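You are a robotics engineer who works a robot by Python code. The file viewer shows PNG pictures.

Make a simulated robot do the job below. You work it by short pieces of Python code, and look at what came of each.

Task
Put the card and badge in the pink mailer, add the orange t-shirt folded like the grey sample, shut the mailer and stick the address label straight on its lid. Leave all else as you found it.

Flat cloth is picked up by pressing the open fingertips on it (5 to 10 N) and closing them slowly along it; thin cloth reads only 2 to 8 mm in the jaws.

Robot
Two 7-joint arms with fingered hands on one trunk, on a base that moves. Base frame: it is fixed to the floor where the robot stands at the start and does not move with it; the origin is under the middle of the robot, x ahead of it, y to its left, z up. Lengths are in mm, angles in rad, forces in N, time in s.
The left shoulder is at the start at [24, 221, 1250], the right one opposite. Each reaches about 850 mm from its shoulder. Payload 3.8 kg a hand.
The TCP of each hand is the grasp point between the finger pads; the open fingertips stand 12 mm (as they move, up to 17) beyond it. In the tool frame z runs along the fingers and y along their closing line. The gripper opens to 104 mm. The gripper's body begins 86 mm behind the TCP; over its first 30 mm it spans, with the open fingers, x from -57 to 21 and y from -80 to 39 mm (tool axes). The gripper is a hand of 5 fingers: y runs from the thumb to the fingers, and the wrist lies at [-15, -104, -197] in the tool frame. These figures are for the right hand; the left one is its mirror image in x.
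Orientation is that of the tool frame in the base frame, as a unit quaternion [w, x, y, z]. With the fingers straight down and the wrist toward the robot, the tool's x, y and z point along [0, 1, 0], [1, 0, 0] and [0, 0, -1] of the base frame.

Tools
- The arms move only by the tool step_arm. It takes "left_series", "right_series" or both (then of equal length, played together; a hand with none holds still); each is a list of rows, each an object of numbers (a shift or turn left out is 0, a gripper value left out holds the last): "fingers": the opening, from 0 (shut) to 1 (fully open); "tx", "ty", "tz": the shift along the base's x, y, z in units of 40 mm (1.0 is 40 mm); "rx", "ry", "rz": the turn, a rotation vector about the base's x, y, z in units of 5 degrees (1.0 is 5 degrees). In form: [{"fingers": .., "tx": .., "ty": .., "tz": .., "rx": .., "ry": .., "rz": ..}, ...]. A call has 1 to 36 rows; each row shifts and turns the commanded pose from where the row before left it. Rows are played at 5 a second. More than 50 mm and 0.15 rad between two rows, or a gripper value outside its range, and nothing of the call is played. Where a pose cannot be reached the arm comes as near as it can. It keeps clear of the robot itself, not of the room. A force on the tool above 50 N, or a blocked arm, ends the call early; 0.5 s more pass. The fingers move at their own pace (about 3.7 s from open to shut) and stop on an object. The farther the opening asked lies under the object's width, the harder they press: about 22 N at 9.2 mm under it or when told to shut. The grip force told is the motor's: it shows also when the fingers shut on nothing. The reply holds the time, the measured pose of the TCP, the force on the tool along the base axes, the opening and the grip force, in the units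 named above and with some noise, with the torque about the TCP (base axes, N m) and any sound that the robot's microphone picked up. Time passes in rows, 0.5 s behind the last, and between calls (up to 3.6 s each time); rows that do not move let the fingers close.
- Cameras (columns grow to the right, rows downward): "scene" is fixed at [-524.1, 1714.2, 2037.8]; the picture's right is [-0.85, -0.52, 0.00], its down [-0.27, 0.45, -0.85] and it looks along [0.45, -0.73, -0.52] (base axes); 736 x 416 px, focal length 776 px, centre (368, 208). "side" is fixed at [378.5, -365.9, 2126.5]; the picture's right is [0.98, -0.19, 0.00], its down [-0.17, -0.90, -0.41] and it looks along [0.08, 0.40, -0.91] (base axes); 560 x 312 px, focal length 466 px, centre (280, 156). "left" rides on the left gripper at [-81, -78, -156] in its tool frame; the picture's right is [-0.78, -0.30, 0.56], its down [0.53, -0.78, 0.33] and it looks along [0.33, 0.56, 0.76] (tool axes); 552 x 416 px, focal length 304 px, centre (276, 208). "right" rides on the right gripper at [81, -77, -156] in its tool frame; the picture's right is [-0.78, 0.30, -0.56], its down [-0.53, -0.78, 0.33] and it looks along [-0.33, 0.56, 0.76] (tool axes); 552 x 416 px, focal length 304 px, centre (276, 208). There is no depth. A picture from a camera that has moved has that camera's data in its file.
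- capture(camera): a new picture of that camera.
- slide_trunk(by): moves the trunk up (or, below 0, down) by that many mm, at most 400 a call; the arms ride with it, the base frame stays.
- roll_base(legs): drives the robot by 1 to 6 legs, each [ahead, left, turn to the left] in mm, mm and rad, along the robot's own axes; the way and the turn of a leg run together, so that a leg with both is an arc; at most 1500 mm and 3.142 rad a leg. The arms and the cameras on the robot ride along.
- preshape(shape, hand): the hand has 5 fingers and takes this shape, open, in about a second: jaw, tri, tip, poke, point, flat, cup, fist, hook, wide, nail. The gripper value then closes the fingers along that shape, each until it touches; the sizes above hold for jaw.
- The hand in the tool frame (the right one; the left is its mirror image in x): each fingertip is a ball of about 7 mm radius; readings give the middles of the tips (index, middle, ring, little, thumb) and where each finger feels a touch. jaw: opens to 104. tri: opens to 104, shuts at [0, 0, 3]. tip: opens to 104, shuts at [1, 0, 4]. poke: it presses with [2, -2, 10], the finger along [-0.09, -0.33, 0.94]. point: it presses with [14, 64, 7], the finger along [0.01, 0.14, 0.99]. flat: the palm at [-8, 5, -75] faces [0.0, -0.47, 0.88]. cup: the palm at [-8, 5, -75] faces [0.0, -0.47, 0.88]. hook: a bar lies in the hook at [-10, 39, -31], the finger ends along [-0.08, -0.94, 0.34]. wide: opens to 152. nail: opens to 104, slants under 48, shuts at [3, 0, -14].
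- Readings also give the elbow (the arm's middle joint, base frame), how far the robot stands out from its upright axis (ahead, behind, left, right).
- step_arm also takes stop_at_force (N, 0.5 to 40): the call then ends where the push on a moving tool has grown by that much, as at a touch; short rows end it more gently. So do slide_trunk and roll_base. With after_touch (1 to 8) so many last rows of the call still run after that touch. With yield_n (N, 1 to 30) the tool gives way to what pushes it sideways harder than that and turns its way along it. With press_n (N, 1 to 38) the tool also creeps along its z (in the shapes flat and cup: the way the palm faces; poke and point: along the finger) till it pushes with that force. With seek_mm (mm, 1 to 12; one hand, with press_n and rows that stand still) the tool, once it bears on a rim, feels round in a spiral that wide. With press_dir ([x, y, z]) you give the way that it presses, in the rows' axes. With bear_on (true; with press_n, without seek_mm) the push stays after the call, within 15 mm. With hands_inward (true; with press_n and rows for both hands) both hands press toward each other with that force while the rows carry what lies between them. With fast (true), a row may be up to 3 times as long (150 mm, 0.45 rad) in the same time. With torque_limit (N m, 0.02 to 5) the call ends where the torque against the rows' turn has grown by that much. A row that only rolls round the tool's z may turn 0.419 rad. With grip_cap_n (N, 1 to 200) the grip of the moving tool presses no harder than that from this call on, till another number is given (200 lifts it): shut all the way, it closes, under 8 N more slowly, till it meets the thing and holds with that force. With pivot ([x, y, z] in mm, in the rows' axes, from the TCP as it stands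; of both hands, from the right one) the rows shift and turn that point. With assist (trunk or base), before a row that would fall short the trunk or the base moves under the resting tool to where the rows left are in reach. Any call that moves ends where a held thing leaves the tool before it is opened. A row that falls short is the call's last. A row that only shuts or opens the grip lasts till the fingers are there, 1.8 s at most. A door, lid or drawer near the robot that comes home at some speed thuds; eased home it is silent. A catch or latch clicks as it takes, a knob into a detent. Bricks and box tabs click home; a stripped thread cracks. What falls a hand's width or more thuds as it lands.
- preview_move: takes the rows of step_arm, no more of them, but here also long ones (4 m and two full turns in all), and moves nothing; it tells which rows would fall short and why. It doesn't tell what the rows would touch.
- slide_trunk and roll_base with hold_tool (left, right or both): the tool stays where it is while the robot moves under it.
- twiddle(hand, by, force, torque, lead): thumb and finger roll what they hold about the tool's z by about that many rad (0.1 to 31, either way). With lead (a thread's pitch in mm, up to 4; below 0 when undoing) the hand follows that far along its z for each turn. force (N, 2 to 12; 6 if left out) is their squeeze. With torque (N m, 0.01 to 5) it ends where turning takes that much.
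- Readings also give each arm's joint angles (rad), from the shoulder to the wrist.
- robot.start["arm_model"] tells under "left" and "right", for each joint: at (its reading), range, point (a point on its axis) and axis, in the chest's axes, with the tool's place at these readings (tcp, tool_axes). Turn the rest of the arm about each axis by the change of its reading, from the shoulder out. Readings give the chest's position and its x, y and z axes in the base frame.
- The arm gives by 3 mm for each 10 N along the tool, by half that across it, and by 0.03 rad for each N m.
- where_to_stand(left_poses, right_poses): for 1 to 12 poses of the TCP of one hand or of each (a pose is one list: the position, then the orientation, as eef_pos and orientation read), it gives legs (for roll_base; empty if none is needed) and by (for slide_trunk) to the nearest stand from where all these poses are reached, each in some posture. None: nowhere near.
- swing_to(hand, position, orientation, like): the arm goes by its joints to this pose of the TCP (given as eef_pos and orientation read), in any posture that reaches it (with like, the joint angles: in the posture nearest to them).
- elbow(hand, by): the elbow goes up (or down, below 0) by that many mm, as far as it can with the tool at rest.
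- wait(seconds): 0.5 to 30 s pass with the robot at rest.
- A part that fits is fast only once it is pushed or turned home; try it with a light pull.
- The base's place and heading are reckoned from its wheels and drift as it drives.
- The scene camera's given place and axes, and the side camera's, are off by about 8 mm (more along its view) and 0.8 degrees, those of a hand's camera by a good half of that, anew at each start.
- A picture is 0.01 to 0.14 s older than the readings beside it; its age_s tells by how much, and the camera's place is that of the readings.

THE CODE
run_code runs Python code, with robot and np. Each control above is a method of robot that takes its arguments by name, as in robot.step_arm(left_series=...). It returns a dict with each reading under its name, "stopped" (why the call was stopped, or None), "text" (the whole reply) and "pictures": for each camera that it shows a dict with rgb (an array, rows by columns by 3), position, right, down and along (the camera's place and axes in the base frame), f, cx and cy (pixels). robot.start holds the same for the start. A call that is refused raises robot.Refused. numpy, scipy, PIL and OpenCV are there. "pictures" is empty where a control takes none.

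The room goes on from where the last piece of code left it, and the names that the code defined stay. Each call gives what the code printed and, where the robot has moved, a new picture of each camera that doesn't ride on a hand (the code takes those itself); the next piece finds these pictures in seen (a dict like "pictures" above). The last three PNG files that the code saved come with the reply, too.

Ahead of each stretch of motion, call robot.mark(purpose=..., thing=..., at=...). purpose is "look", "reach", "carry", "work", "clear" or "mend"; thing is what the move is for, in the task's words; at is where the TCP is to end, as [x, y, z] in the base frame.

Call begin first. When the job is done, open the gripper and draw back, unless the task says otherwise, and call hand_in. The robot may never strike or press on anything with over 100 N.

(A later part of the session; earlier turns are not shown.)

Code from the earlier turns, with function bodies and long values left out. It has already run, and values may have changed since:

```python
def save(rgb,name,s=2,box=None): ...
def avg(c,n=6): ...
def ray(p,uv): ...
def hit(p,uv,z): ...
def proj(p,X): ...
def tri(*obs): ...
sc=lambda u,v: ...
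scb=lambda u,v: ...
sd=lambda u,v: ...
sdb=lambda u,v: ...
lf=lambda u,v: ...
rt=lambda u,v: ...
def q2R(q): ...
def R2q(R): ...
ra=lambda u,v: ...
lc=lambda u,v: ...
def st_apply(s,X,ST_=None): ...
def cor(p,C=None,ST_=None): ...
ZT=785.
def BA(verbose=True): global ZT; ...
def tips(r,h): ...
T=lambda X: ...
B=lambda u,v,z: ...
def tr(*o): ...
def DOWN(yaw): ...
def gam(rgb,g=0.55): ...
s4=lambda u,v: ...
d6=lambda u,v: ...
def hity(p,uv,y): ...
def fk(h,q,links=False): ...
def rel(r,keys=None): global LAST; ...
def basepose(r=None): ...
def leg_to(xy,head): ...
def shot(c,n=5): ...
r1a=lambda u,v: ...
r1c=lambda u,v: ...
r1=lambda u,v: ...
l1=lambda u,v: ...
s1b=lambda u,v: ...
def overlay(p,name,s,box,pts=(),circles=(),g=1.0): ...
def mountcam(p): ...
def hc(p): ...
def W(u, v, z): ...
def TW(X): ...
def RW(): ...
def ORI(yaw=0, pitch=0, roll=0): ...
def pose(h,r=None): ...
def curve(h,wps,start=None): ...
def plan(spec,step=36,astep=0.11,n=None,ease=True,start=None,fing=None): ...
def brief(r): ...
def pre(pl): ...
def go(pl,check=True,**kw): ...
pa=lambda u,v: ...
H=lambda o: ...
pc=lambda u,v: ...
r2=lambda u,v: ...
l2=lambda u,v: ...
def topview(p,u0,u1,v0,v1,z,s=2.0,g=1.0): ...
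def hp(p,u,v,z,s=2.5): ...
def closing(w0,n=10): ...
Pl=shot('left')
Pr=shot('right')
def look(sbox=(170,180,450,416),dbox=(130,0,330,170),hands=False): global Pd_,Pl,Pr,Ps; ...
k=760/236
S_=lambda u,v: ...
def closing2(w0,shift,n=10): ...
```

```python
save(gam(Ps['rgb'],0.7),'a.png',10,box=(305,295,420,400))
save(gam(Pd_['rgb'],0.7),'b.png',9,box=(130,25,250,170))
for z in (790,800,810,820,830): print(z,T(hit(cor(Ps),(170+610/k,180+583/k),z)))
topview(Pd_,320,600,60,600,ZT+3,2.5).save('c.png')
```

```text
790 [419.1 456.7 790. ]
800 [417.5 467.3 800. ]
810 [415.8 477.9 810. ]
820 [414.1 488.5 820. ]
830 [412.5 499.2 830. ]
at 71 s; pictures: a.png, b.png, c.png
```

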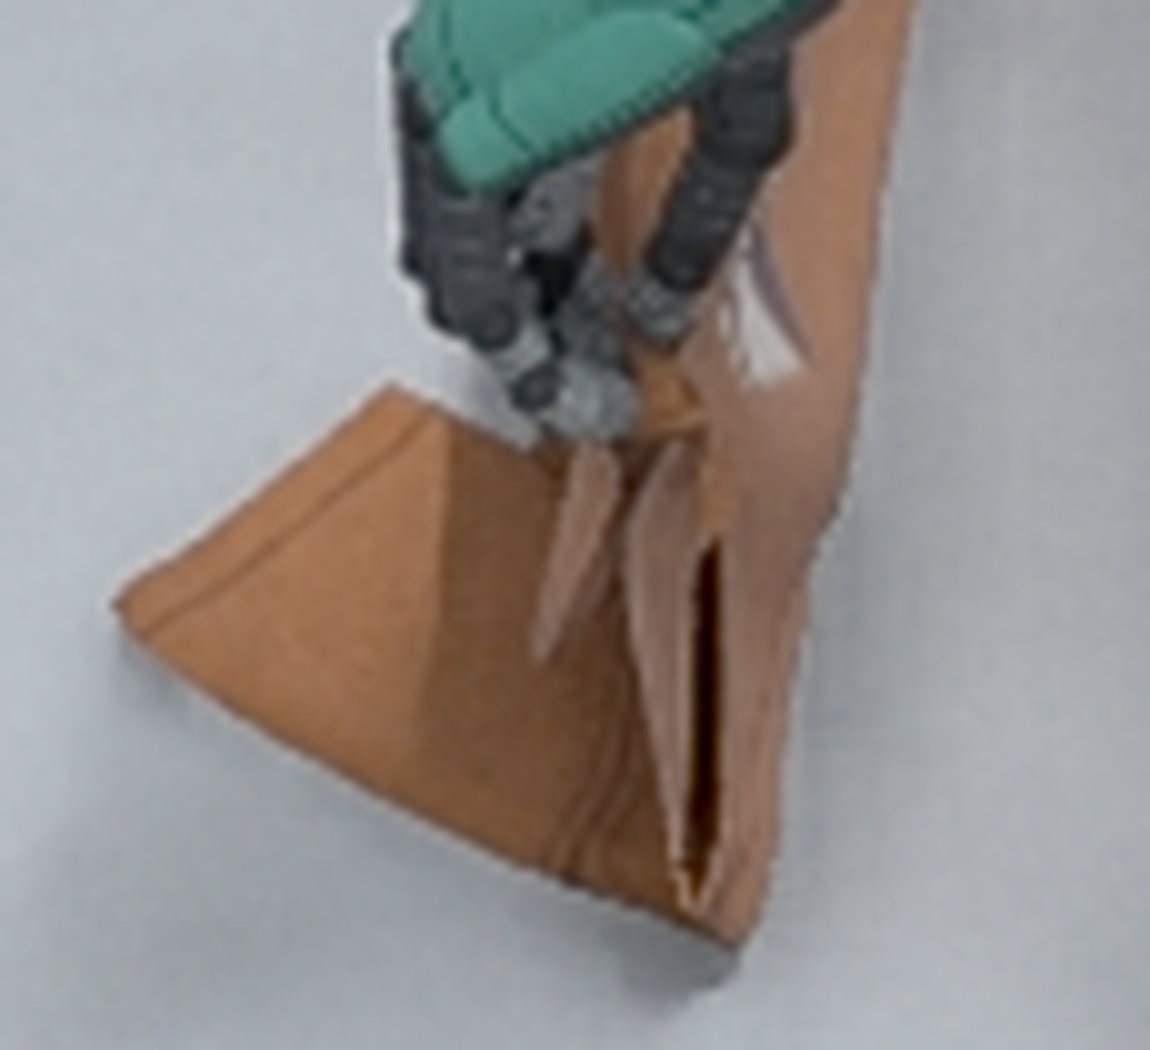

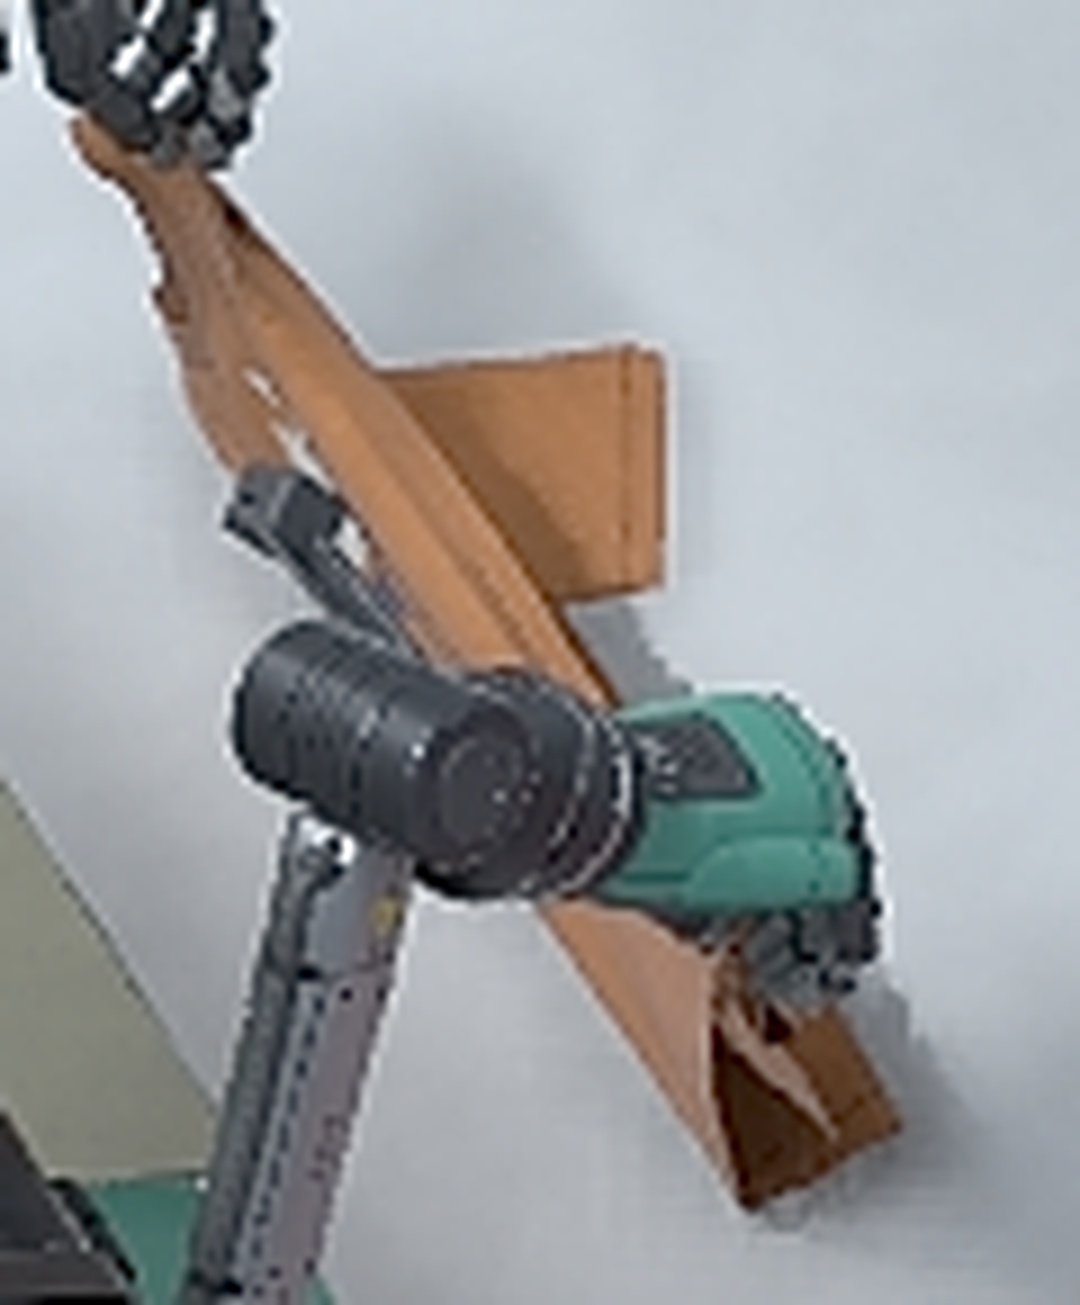

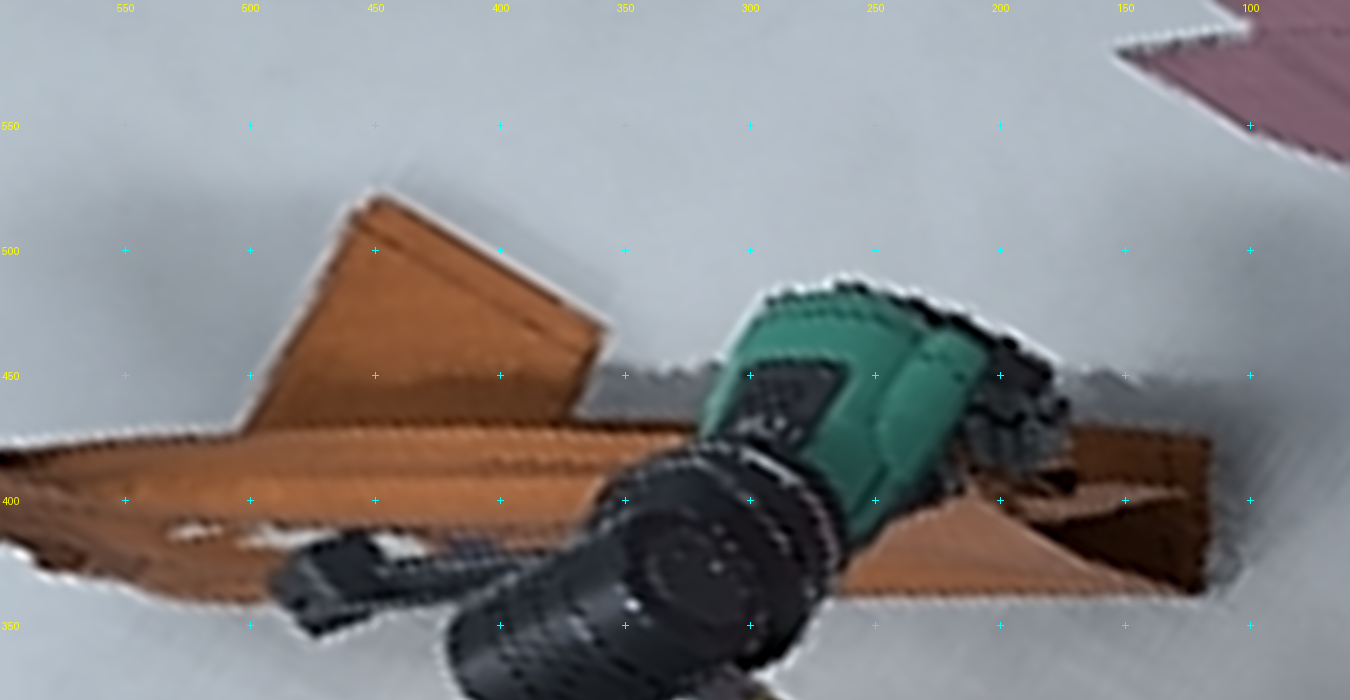

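```python
robot.mark(purpose='work',thing='orange t-shirt',at=W(512,136,803).tolist())
r=go(plan({'left':[(W(394,511,923),ORI(0,-10)),(W(407,511,899),ORI(0,-12)),(W(446,511,854),ORI(0,-16)),(W(521,511,806),ORI(0,-20))],
           'right':[(W(390,136,920),ORI(0,-10)),(W(402,136,896),ORI(0,-12)),(W(440,136,851),ORI(0,-16)),(W(512,136,803),ORI(0,-20))]},step=17))
look()
topview(Pd_,320,600,60,600,ZT+8,2.5).save('c.png')
```

```text
PREVIEW every row is in reach
t 74.0 stopped=None
 left tcp(table) [520.7 511.4 805.1] F [-0.3 -0.9  0.1] grip 2.1/21.7N elbow [177. 622. 998.] q [0.37, 0.39, -0.36, 1.57, 0.38, -1.46, 0.34]
 right tcp(table) [512.6 136.2 802.8] F [-0.3  0.6 -0.2] grip 5.9/22.1N elbow [173.  21. 981.] q [0.32, 0.23, -0.33, 1.6, 0.22, -1.51, 0.33]
  | left joints allow a turn about the tool's z of: [1.745, -1.92]
  | right joints allow a turn about the tool's z of: [1.92, -1.745]
at 74 s; pictures: scene, side, a.png, b.png, c.png
```

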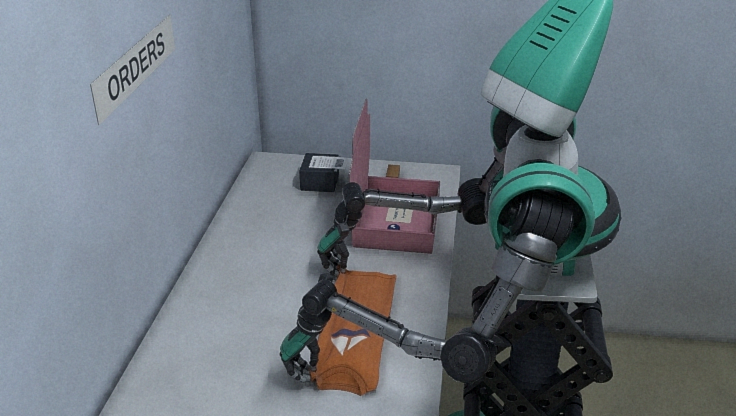

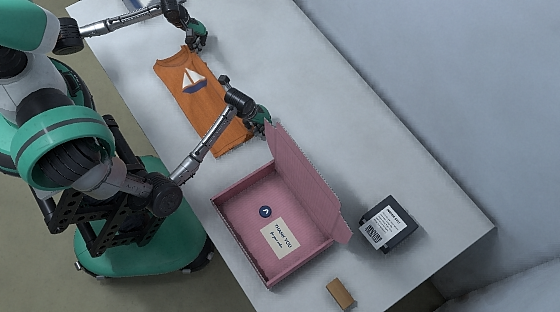

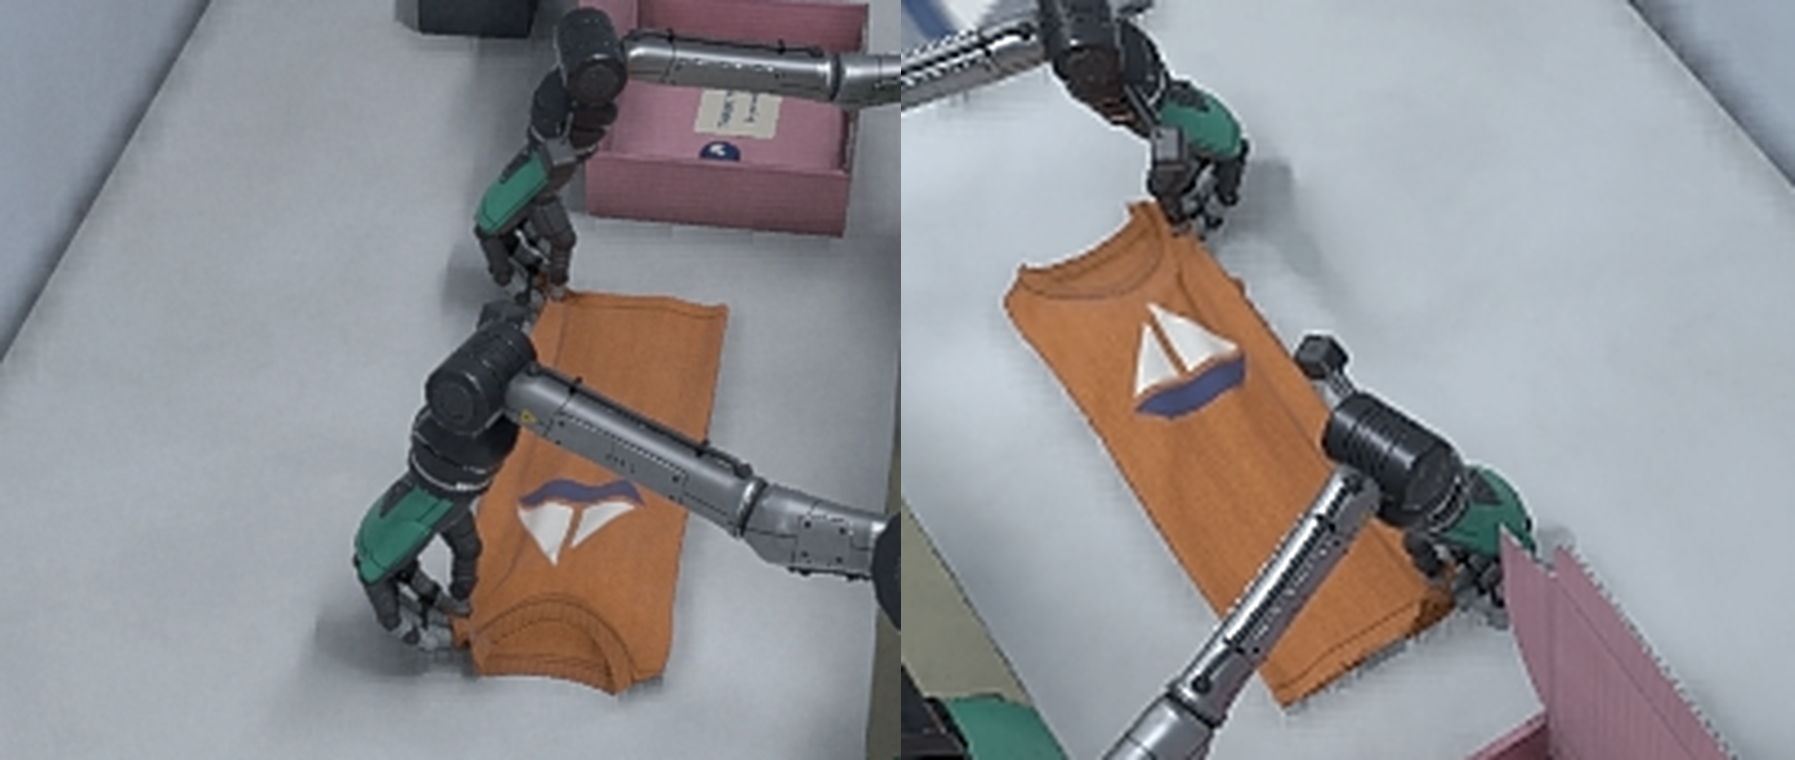

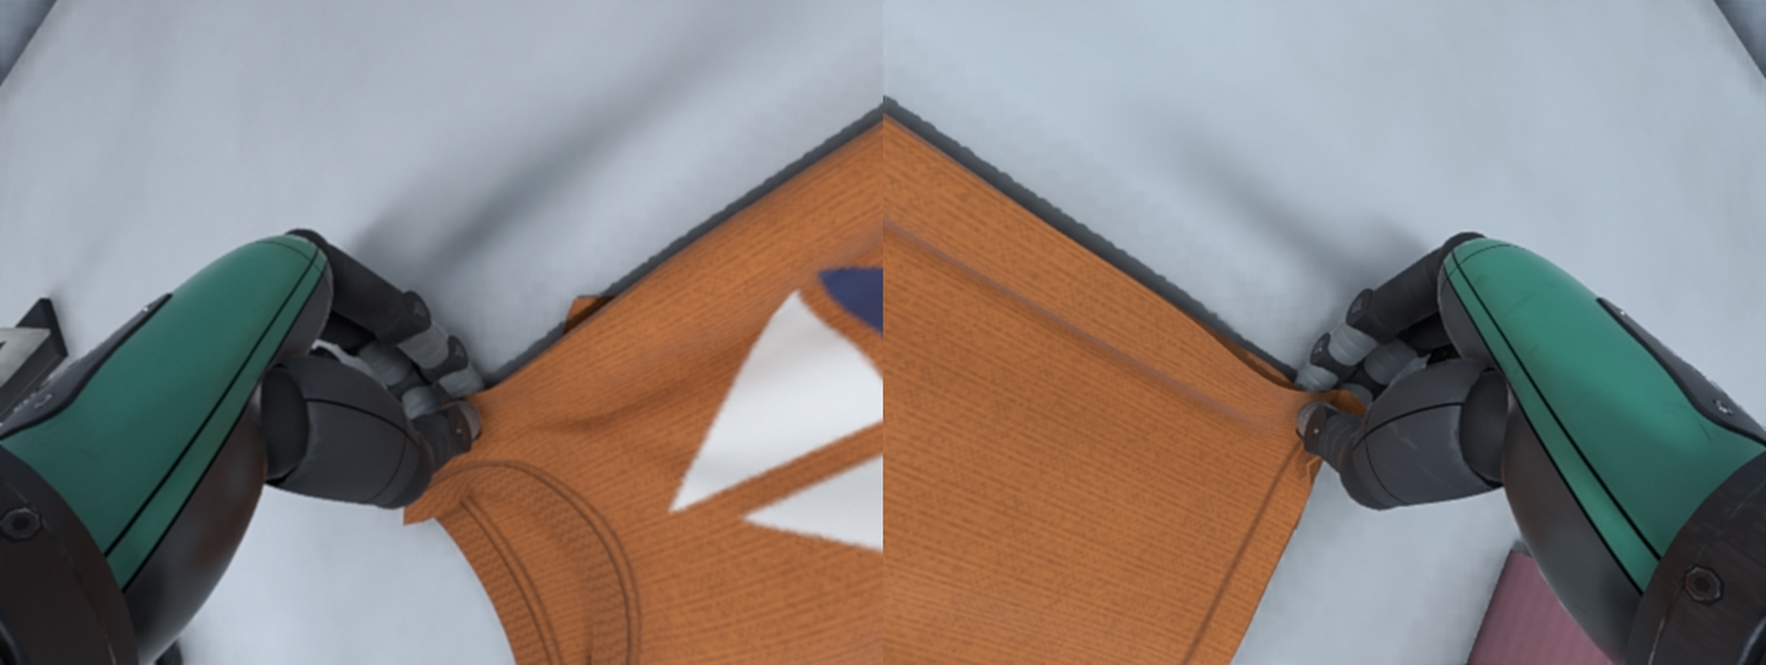

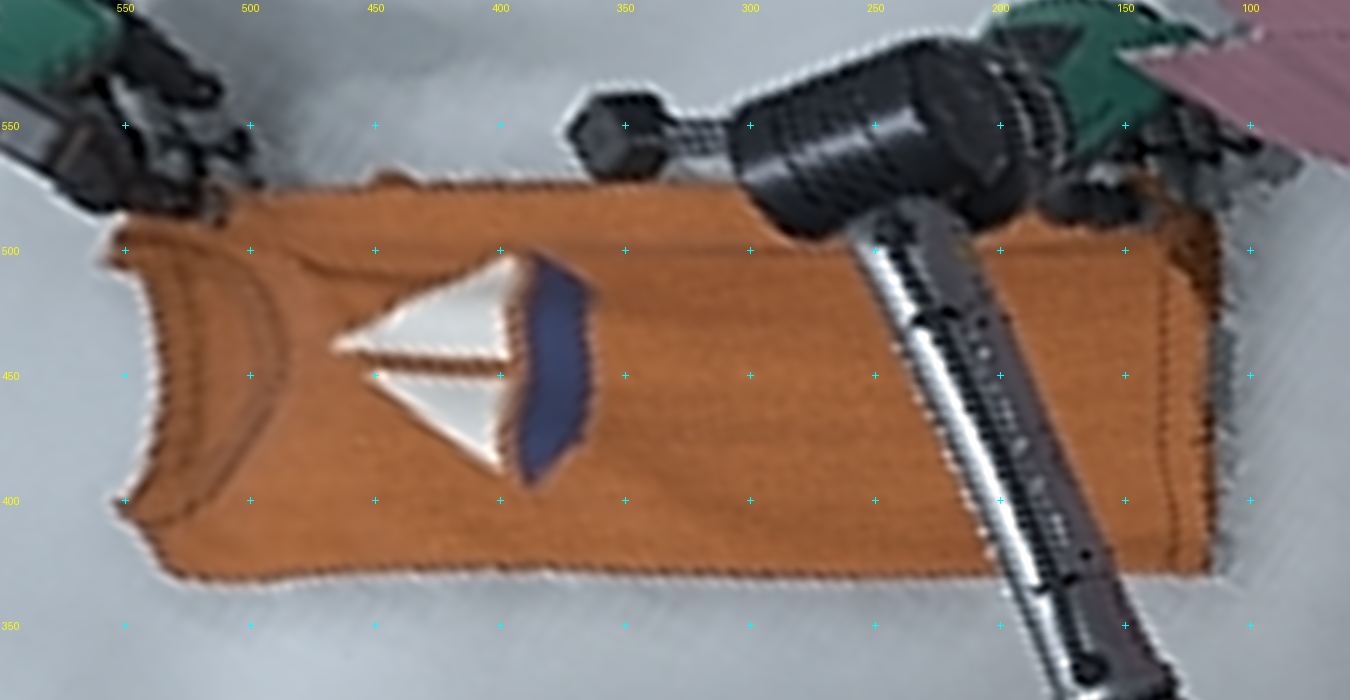

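```python
robot.mark(purpose='work',thing='orange t-shirt',at=W(522,136,803).tolist())
a=plan({'left':[(W(531,511,806),ORI(0,-20))],'right':[(W(523,136,803),ORI(0,-20))]},n=2,ease=False)
op=[{'fingers':50/104,'tz':0.04}]+[{'tz':0.04}]*4
for h in a: a[h]=a[h]+op
st={'left':(W(531,511,814),ORI(0,-20)),'right':(W(523,136,811),ORI(0,-20))}
b=plan({'left':[(W(529,508,852),ORI(-5,-16)),(W(518,420,872),ORI(-55,-4)),(W(511,330,850),ORI(-90))],
        'right':[(W(518,140,849),ORI(5,-16)),(W(450,235,869),ORI(55,-4)),(W(404,326,847),ORI(90))]},step=30,astep=0.125,start=st)
full={h:a[h]+b[h] for h in a}; print(len(full['left_series']))
print(robot.preview_move(**full)['text'])
```

```text
22
every row is in reach
left fingertips at the last pose, as now bent (base frame): [[329.0, 495.0, 846.0], [344.0, 505.0, 848.0], [359.0, 516.0, 851.0], [374.0, 520.0, 863.0], [329.0, 510.0, 850.0]]
right fingertips at the last pose, as now bent (base frame): [[225.0, 470.0, 843.0], [243.0, 474.0, 844.0], [259.0, 478.0, 847.0], [272.0, 485.0, 859.0], [236.0, 460.0, 847.0]]
at 74 s; pictures: scene, side
```

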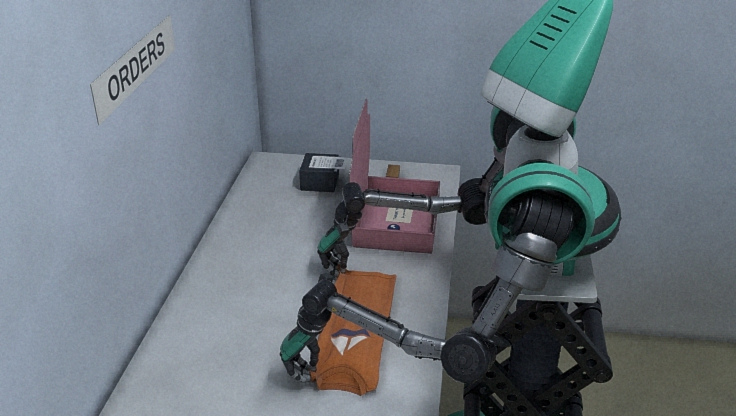

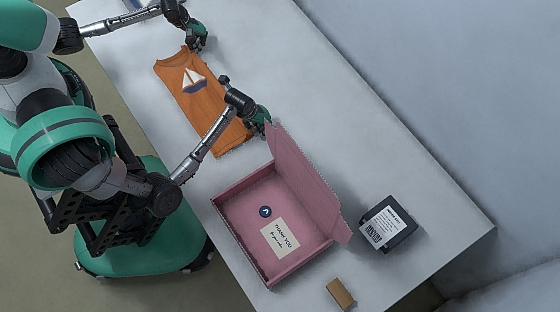

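```python
go(a)
robot.mark(purpose='reach',thing='orange t-shirt',at=W(404,332,797).tolist())
b=plan({'left':[(W(529,508,852),ORI(-5,-16)),(W(518,420,872),ORI(-55,-4)),(W(511,330,850),ORI(-90))],
        'right':[(W(518,140,849),ORI(5,-16)),(W(450,235,869),ORI(55,-4)),(W(404,326,847),ORI(90))]},step=30,astep=0.125)
r=go(b)
look()
topview(Pd_,320,600,60,600,ZT+8,2.5).save('c.png')
```

```text
PREVIEW every row is in reach
t 76.1 stopped=None
 left tcp(table) [531.1 511.5 814.1] F [-0.1 -0.4 -0.6] grip 49.3/0.0N elbow [ 187.  620. 1001.] q [0.41, 0.38, -0.36, 1.55, 0.38, -1.48, 0.33]
 right tcp(table) [523.2 136.1 810.7] F [-0.  -0.1  0. ] grip 49.7/0.1N elbow [182.  23. 985.] q [0.36, 0.22, -0.33, 1.58, 0.21, -1.52, 0.32]
  | left joints allow a turn about the tool's z of: [1.571, -1.92]
  | right joints allow a turn about the tool's z of: [1.92, -1.745]
PREVIEW every row is in reach
t 79.4 stopped=None
 left tcp(table) [511.9 329.1 850. ] F [-0.3 -0.5 -0.6] grip 49.3/0.0N elbow [ 238.  590. 1022.] q [0.61, 0.3, -0.63, 1.41, 1.11, -1.38, -1.04]
 right tcp(table) [404.  325.8 846.9] F [-0.2  0.1 -0.3] grip 49.7/0.1N elbow [175.  10. 984.] q [0.35, 0.3, -0.68, 1.8, 0.91, -1.39, -0.8]
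  | left joints allow a turn about the tool's z of: [1.92, -1.745]
  | right joints allow a turn about the tool's z of: [1.396, -1.396]
at 79 s; pictures: scene, side, a.png, b.png, c.png
```

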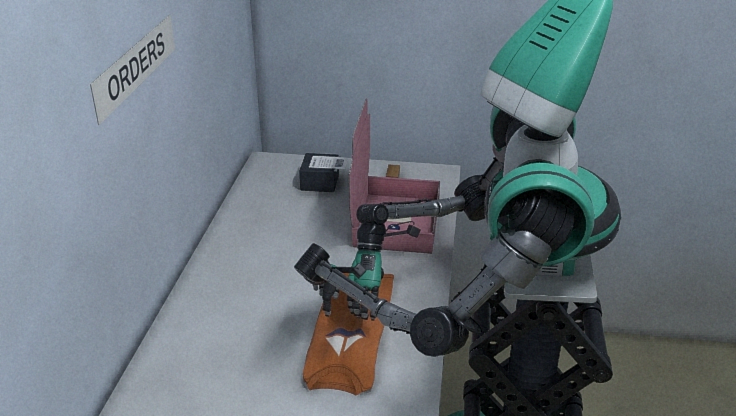

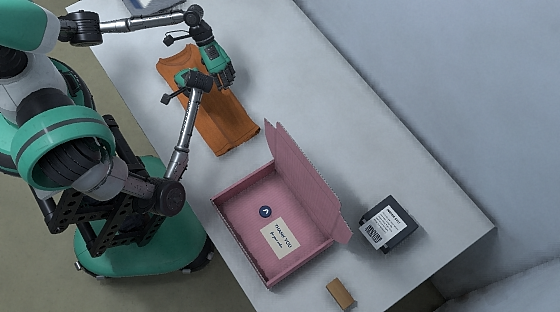

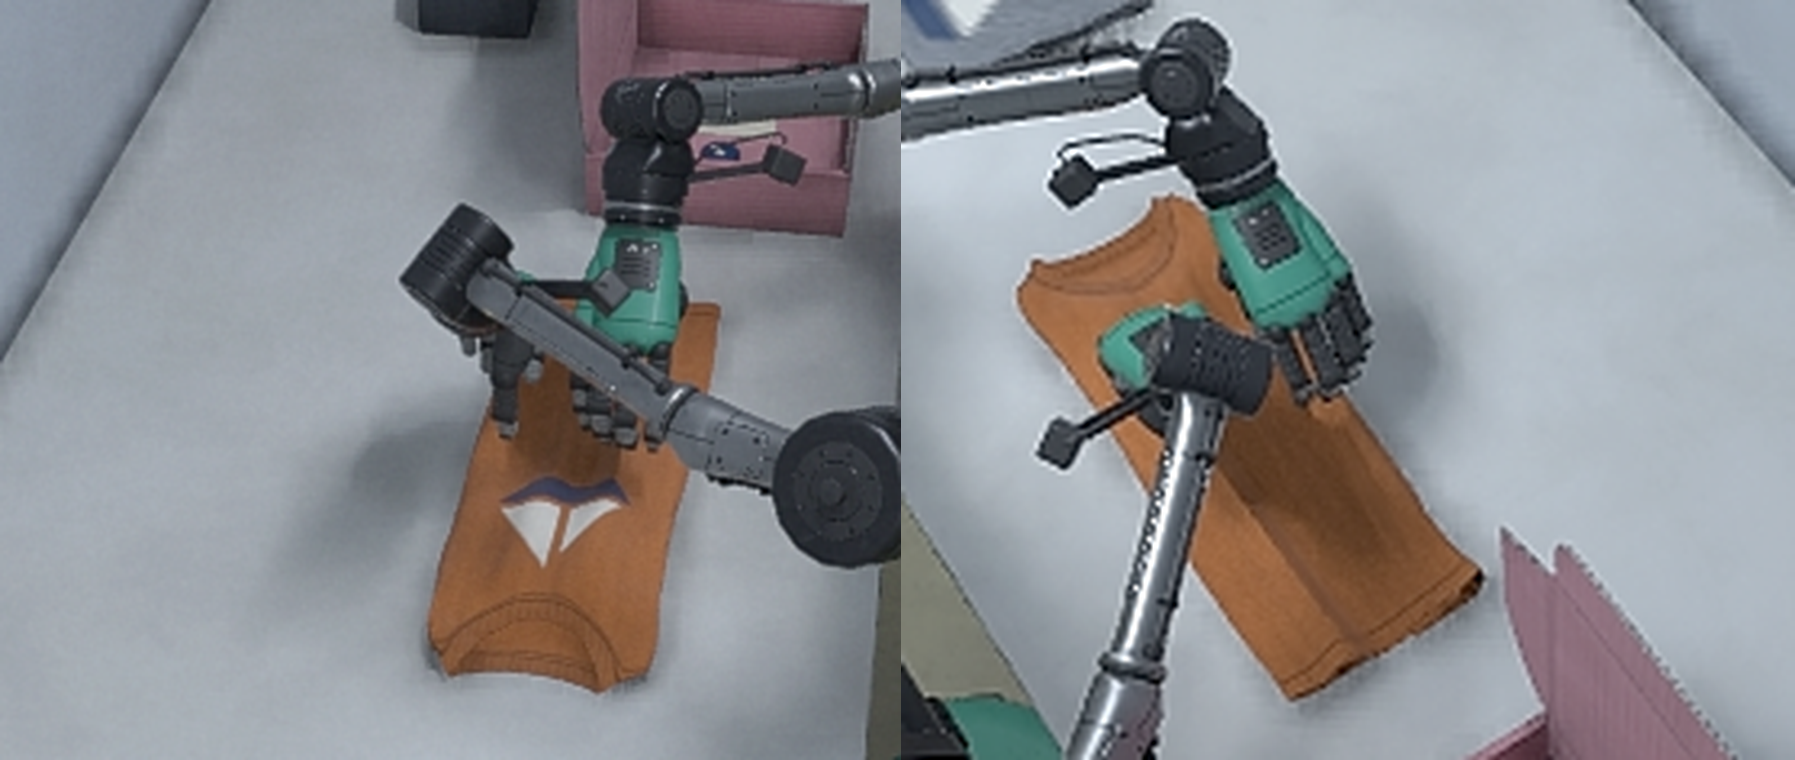

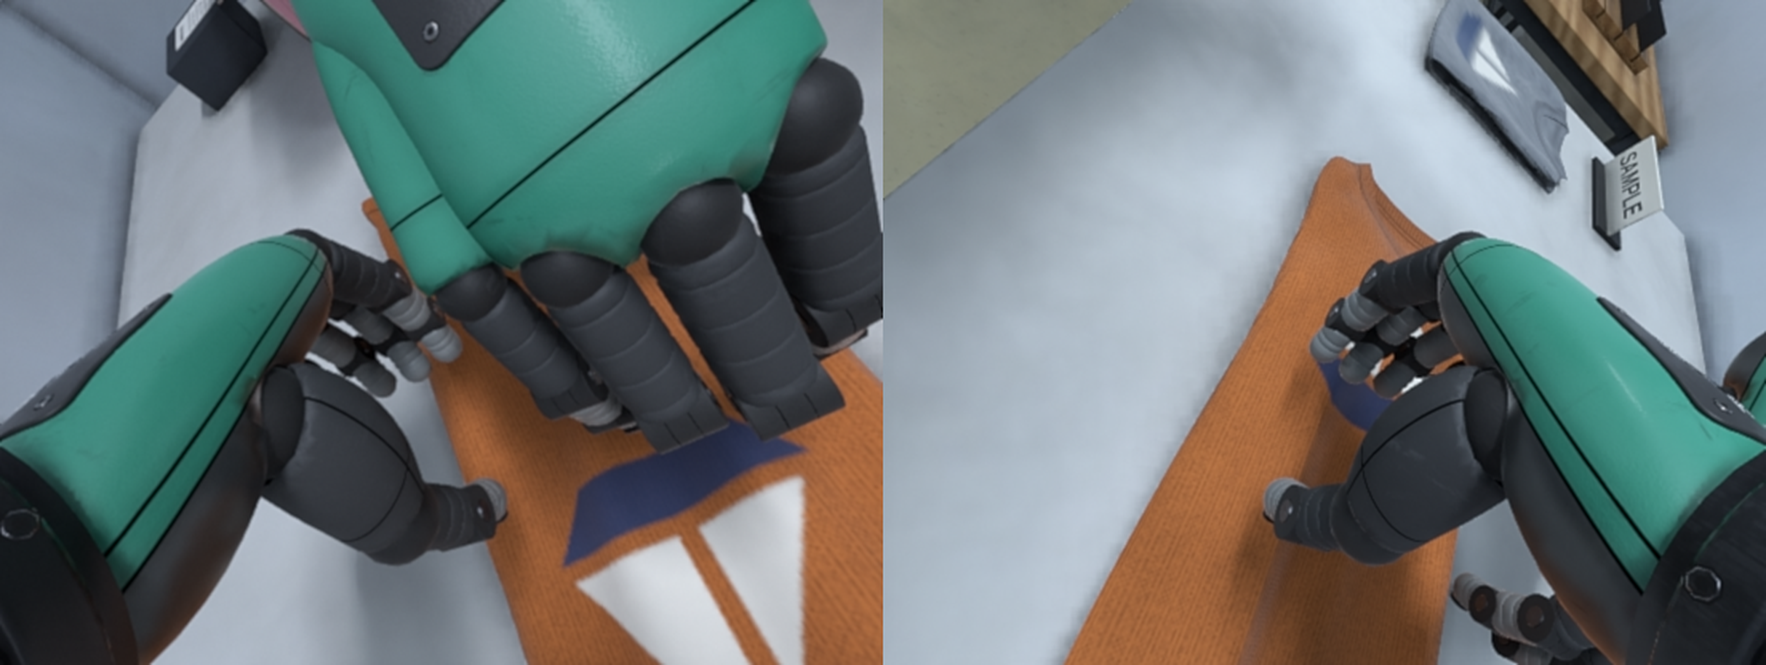

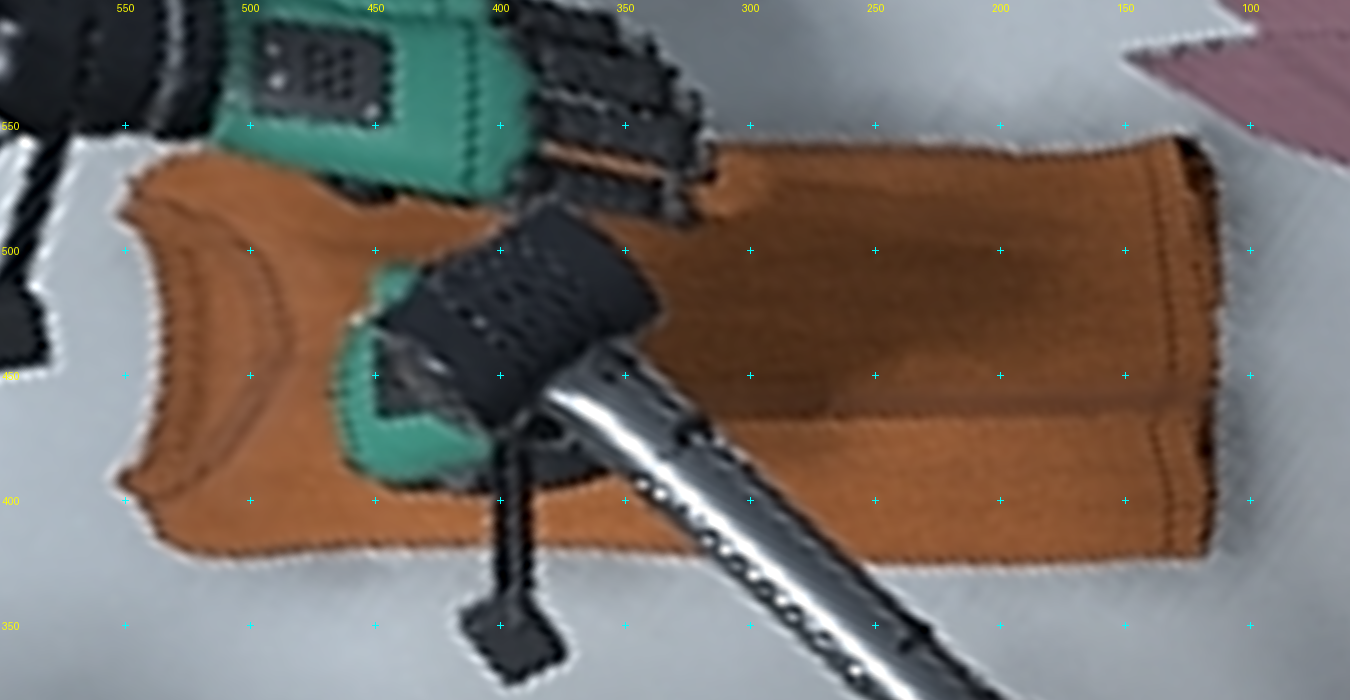

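```python
for z in(786,792):
    print('R near edge',[hp(Pr,u-883,v,z,1.6) for u,v in((1066,660),(1160,490),(1230,360),(1300,220))],'collar tip',hp(Pr,1370-883,165,z,1.6))
    print('L far edge',[hp(Pl,u,v,z,1.6) for u,v in((528,660),(485,540),(440,410))],'hem corner',hp(Pl,362,203,z,1.6),'hull',hp(Pl,581,488,z,1.6),hp(Pl,563,568,z,1.6),hp(Pl,808,450,z,1.6))
print('hull by scene',[T(hit(cor(Ps),(170+u/k,180+v/k),792)) for u,v in((500,503),(631,503),(535,476))])
print('L hull tri',T(tri((cor(Ps),(170+500/k,180+503/k)),(cor(Pl),(563/1.6,568/1.6)))[0]),T(tri((cor(Ps),(170+631/k,180+503/k)),(cor(Pl),(808/1.6,450/1.6)))[0]))
for zz,uo in((1085,0),(1085,-60)):
    pl=plan({'left':[(W(512,325,800),ORI(-90)),(W(512+uo,325,zz),ORI(-90))],'right':[(W(406,331,797),ORI(90)),(W(406+uo,331,zz-3),ORI(90))]})
    pre(pl)
```

```text
R near edge [array([370.9, 225.9, 786. ]), array([373.5, 288.8, 786. ]), array([375.4, 358. , 786. ]), array([375.5, 466.7, 786. ])] collar tip [404.5 557.8 786. ]
L far edge [array([547.6, 410.4, 786. ]), array([548.4, 360. , 786. ]), array([548.6, 287.5, 786. ])] hem corner [554.5  94.2 786. ] hull [494.4 358.3 786. ] [517.  384.3 786. ] [412.  381.3 786. ]
R near edge [array([369.7, 226.4, 792. ]), array([372.1, 287.7, 792. ]), array([374. , 354.9, 792. ]), array([374.1, 460.6, 792. ])] collar tip [402.3 549.2 792. ]
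L far edge [array([544.5, 410.3, 792. ]), array([545.3, 361.3, 792. ]), array([545.5, 290.7, 792. ])] hem corner [551.2 102.7 792. ] hull [492.7 359.7 792. ] [514.7 384.9 792. ] [412.5 382.1 792. ]
hull by scene [array([512.3, 385.6, 792. ]), array([416.1, 372.1, 792. ]), array([491.9, 352. , 792. ])]
L hull tri [512.  386.6 792.9] [413.9 385.1 803.6]
PREVIEW every row is in reach
PREVIEW every row is in reach
at 79 s; pictures: scene, side
```

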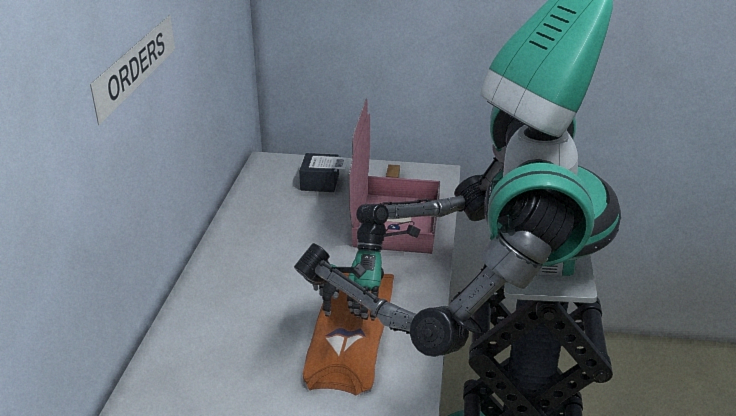

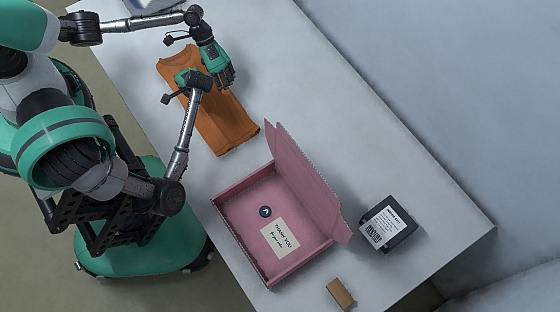

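```python
go(plan({'left':[(W(513,320.5,801),ORI(-90))],'right':[(W(404.5,332,798),ORI(90))]},step=20))
r=go({'left_series':[{}]*6,'right_series':[{}]*6},check=False,press_n=8)
if min(r['left_wrist_force'][2],r['right_wrist_force'][2])>5:
    robot.mark(purpose='work',thing='orange t-shirt',at=W(404.5,332,794).tolist())
    r=go({'left_series':closing2(49,[0,0,0.0001],12),'right_series':closing2(49,[0,0,0.0001],12)},check=False,press_n=8) if False else go({'left_series':closing(49),'right_series':closing(49)},check=False,press_n=8)
    print(r['left_fingertips'],r['right_fingertips'])
look()
topview(Pd_,320,600,60,600,ZT+8,2.5).save('c.png')
```

```text
PREVIEW every row is in reach
t 80.7 stopped=None
 left tcp(table) [512.3 320.5 800.7] F [ 0.1 -0.  -0.5] grip 49.3/0.0N elbow [ 235.  574. 1016.] q [0.6, 0.25, -0.66, 1.26, 1.09, -1.29, -1.14]
 right tcp(table) [404.2 332.2 798.5] F [-0.  -0.5  0.3] grip 49.7/0.0N elbow [166.  16. 980.] q [0.32, 0.28, -0.72, 1.68, 0.88, -1.27, -0.88]
  | left joints allow a turn about the tool's z of: [1.047, -1.571]
  | right joints allow a turn about the tool's z of: [1.222, -1.222]
t 82.5 stopped=None
 left tcp(table) [512.5 319.7 795.8] F [-1.   0.3  7.6] grip 50.0/0.0N elbow [ 236.  573. 1016.] q [0.6, 0.24, -0.66, 1.25, 1.09, -1.28, -1.15]
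 right tcp(table) [404.1 333.  795.1] F [ 0.2 -1.1  8.3] grip 49.3/0.0N elbow [165.  16. 979.] q [0.32, 0.28, -0.72, 1.67, 0.88, -1.25, -0.9]
  | left_mean force: [-0.52, -0.14, 5.64]
  | right_mean force: [0.62, -0.34, 6.09]
  | left joints allow a turn about the tool's z of: [0.873, -1.396]
  | right joints allow a turn about the tool's z of: [1.222, -1.222]
t 86.5 stopped=None
 left tcp(table) [512.7 319.  794.5] F [-0.6 -0.5  8.9] grip 14.3/21.9N elbow [ 235.  572. 1015.] q [0.6, 0.24, -0.66, 1.24, 1.09, -1.27, -1.16]
 right tcp(table) [403.8 333.5 794.1] F [-0.9  1.1  9.1] grip 10.8/21.5N elbow [165.  17. 979.] q [0.32, 0.28, -0.72, 1.67, 0.88, -1.25, -0.9]
  | left_mean force: [0.33, -1.02, 7.76]
  | right_mean force: [-0.47, 0.76, 7.67]
  | left joints allow a turn about the tool's z of: [0.873, -1.396]
  | right joints allow a turn about the tool's z of: [1.222, -1.222]
[[-6.9, 14.0, 3.3], [10.5, 14.7, 2.4], [28.1, 11.0, 0.2], [42.9, 13.5, -12.2], [-0.8, -3.5, -0.3]] [[5.0, 12.5, 2.8], [-11.0, 11.7, 2.8], [-27.6, 9.7, 0.1], [-43.1, 10.6, -12.3], [0.6, -6.1, 1.5]]
at 87 s; pictures: scene, side, a.png, b.png, c.png
```

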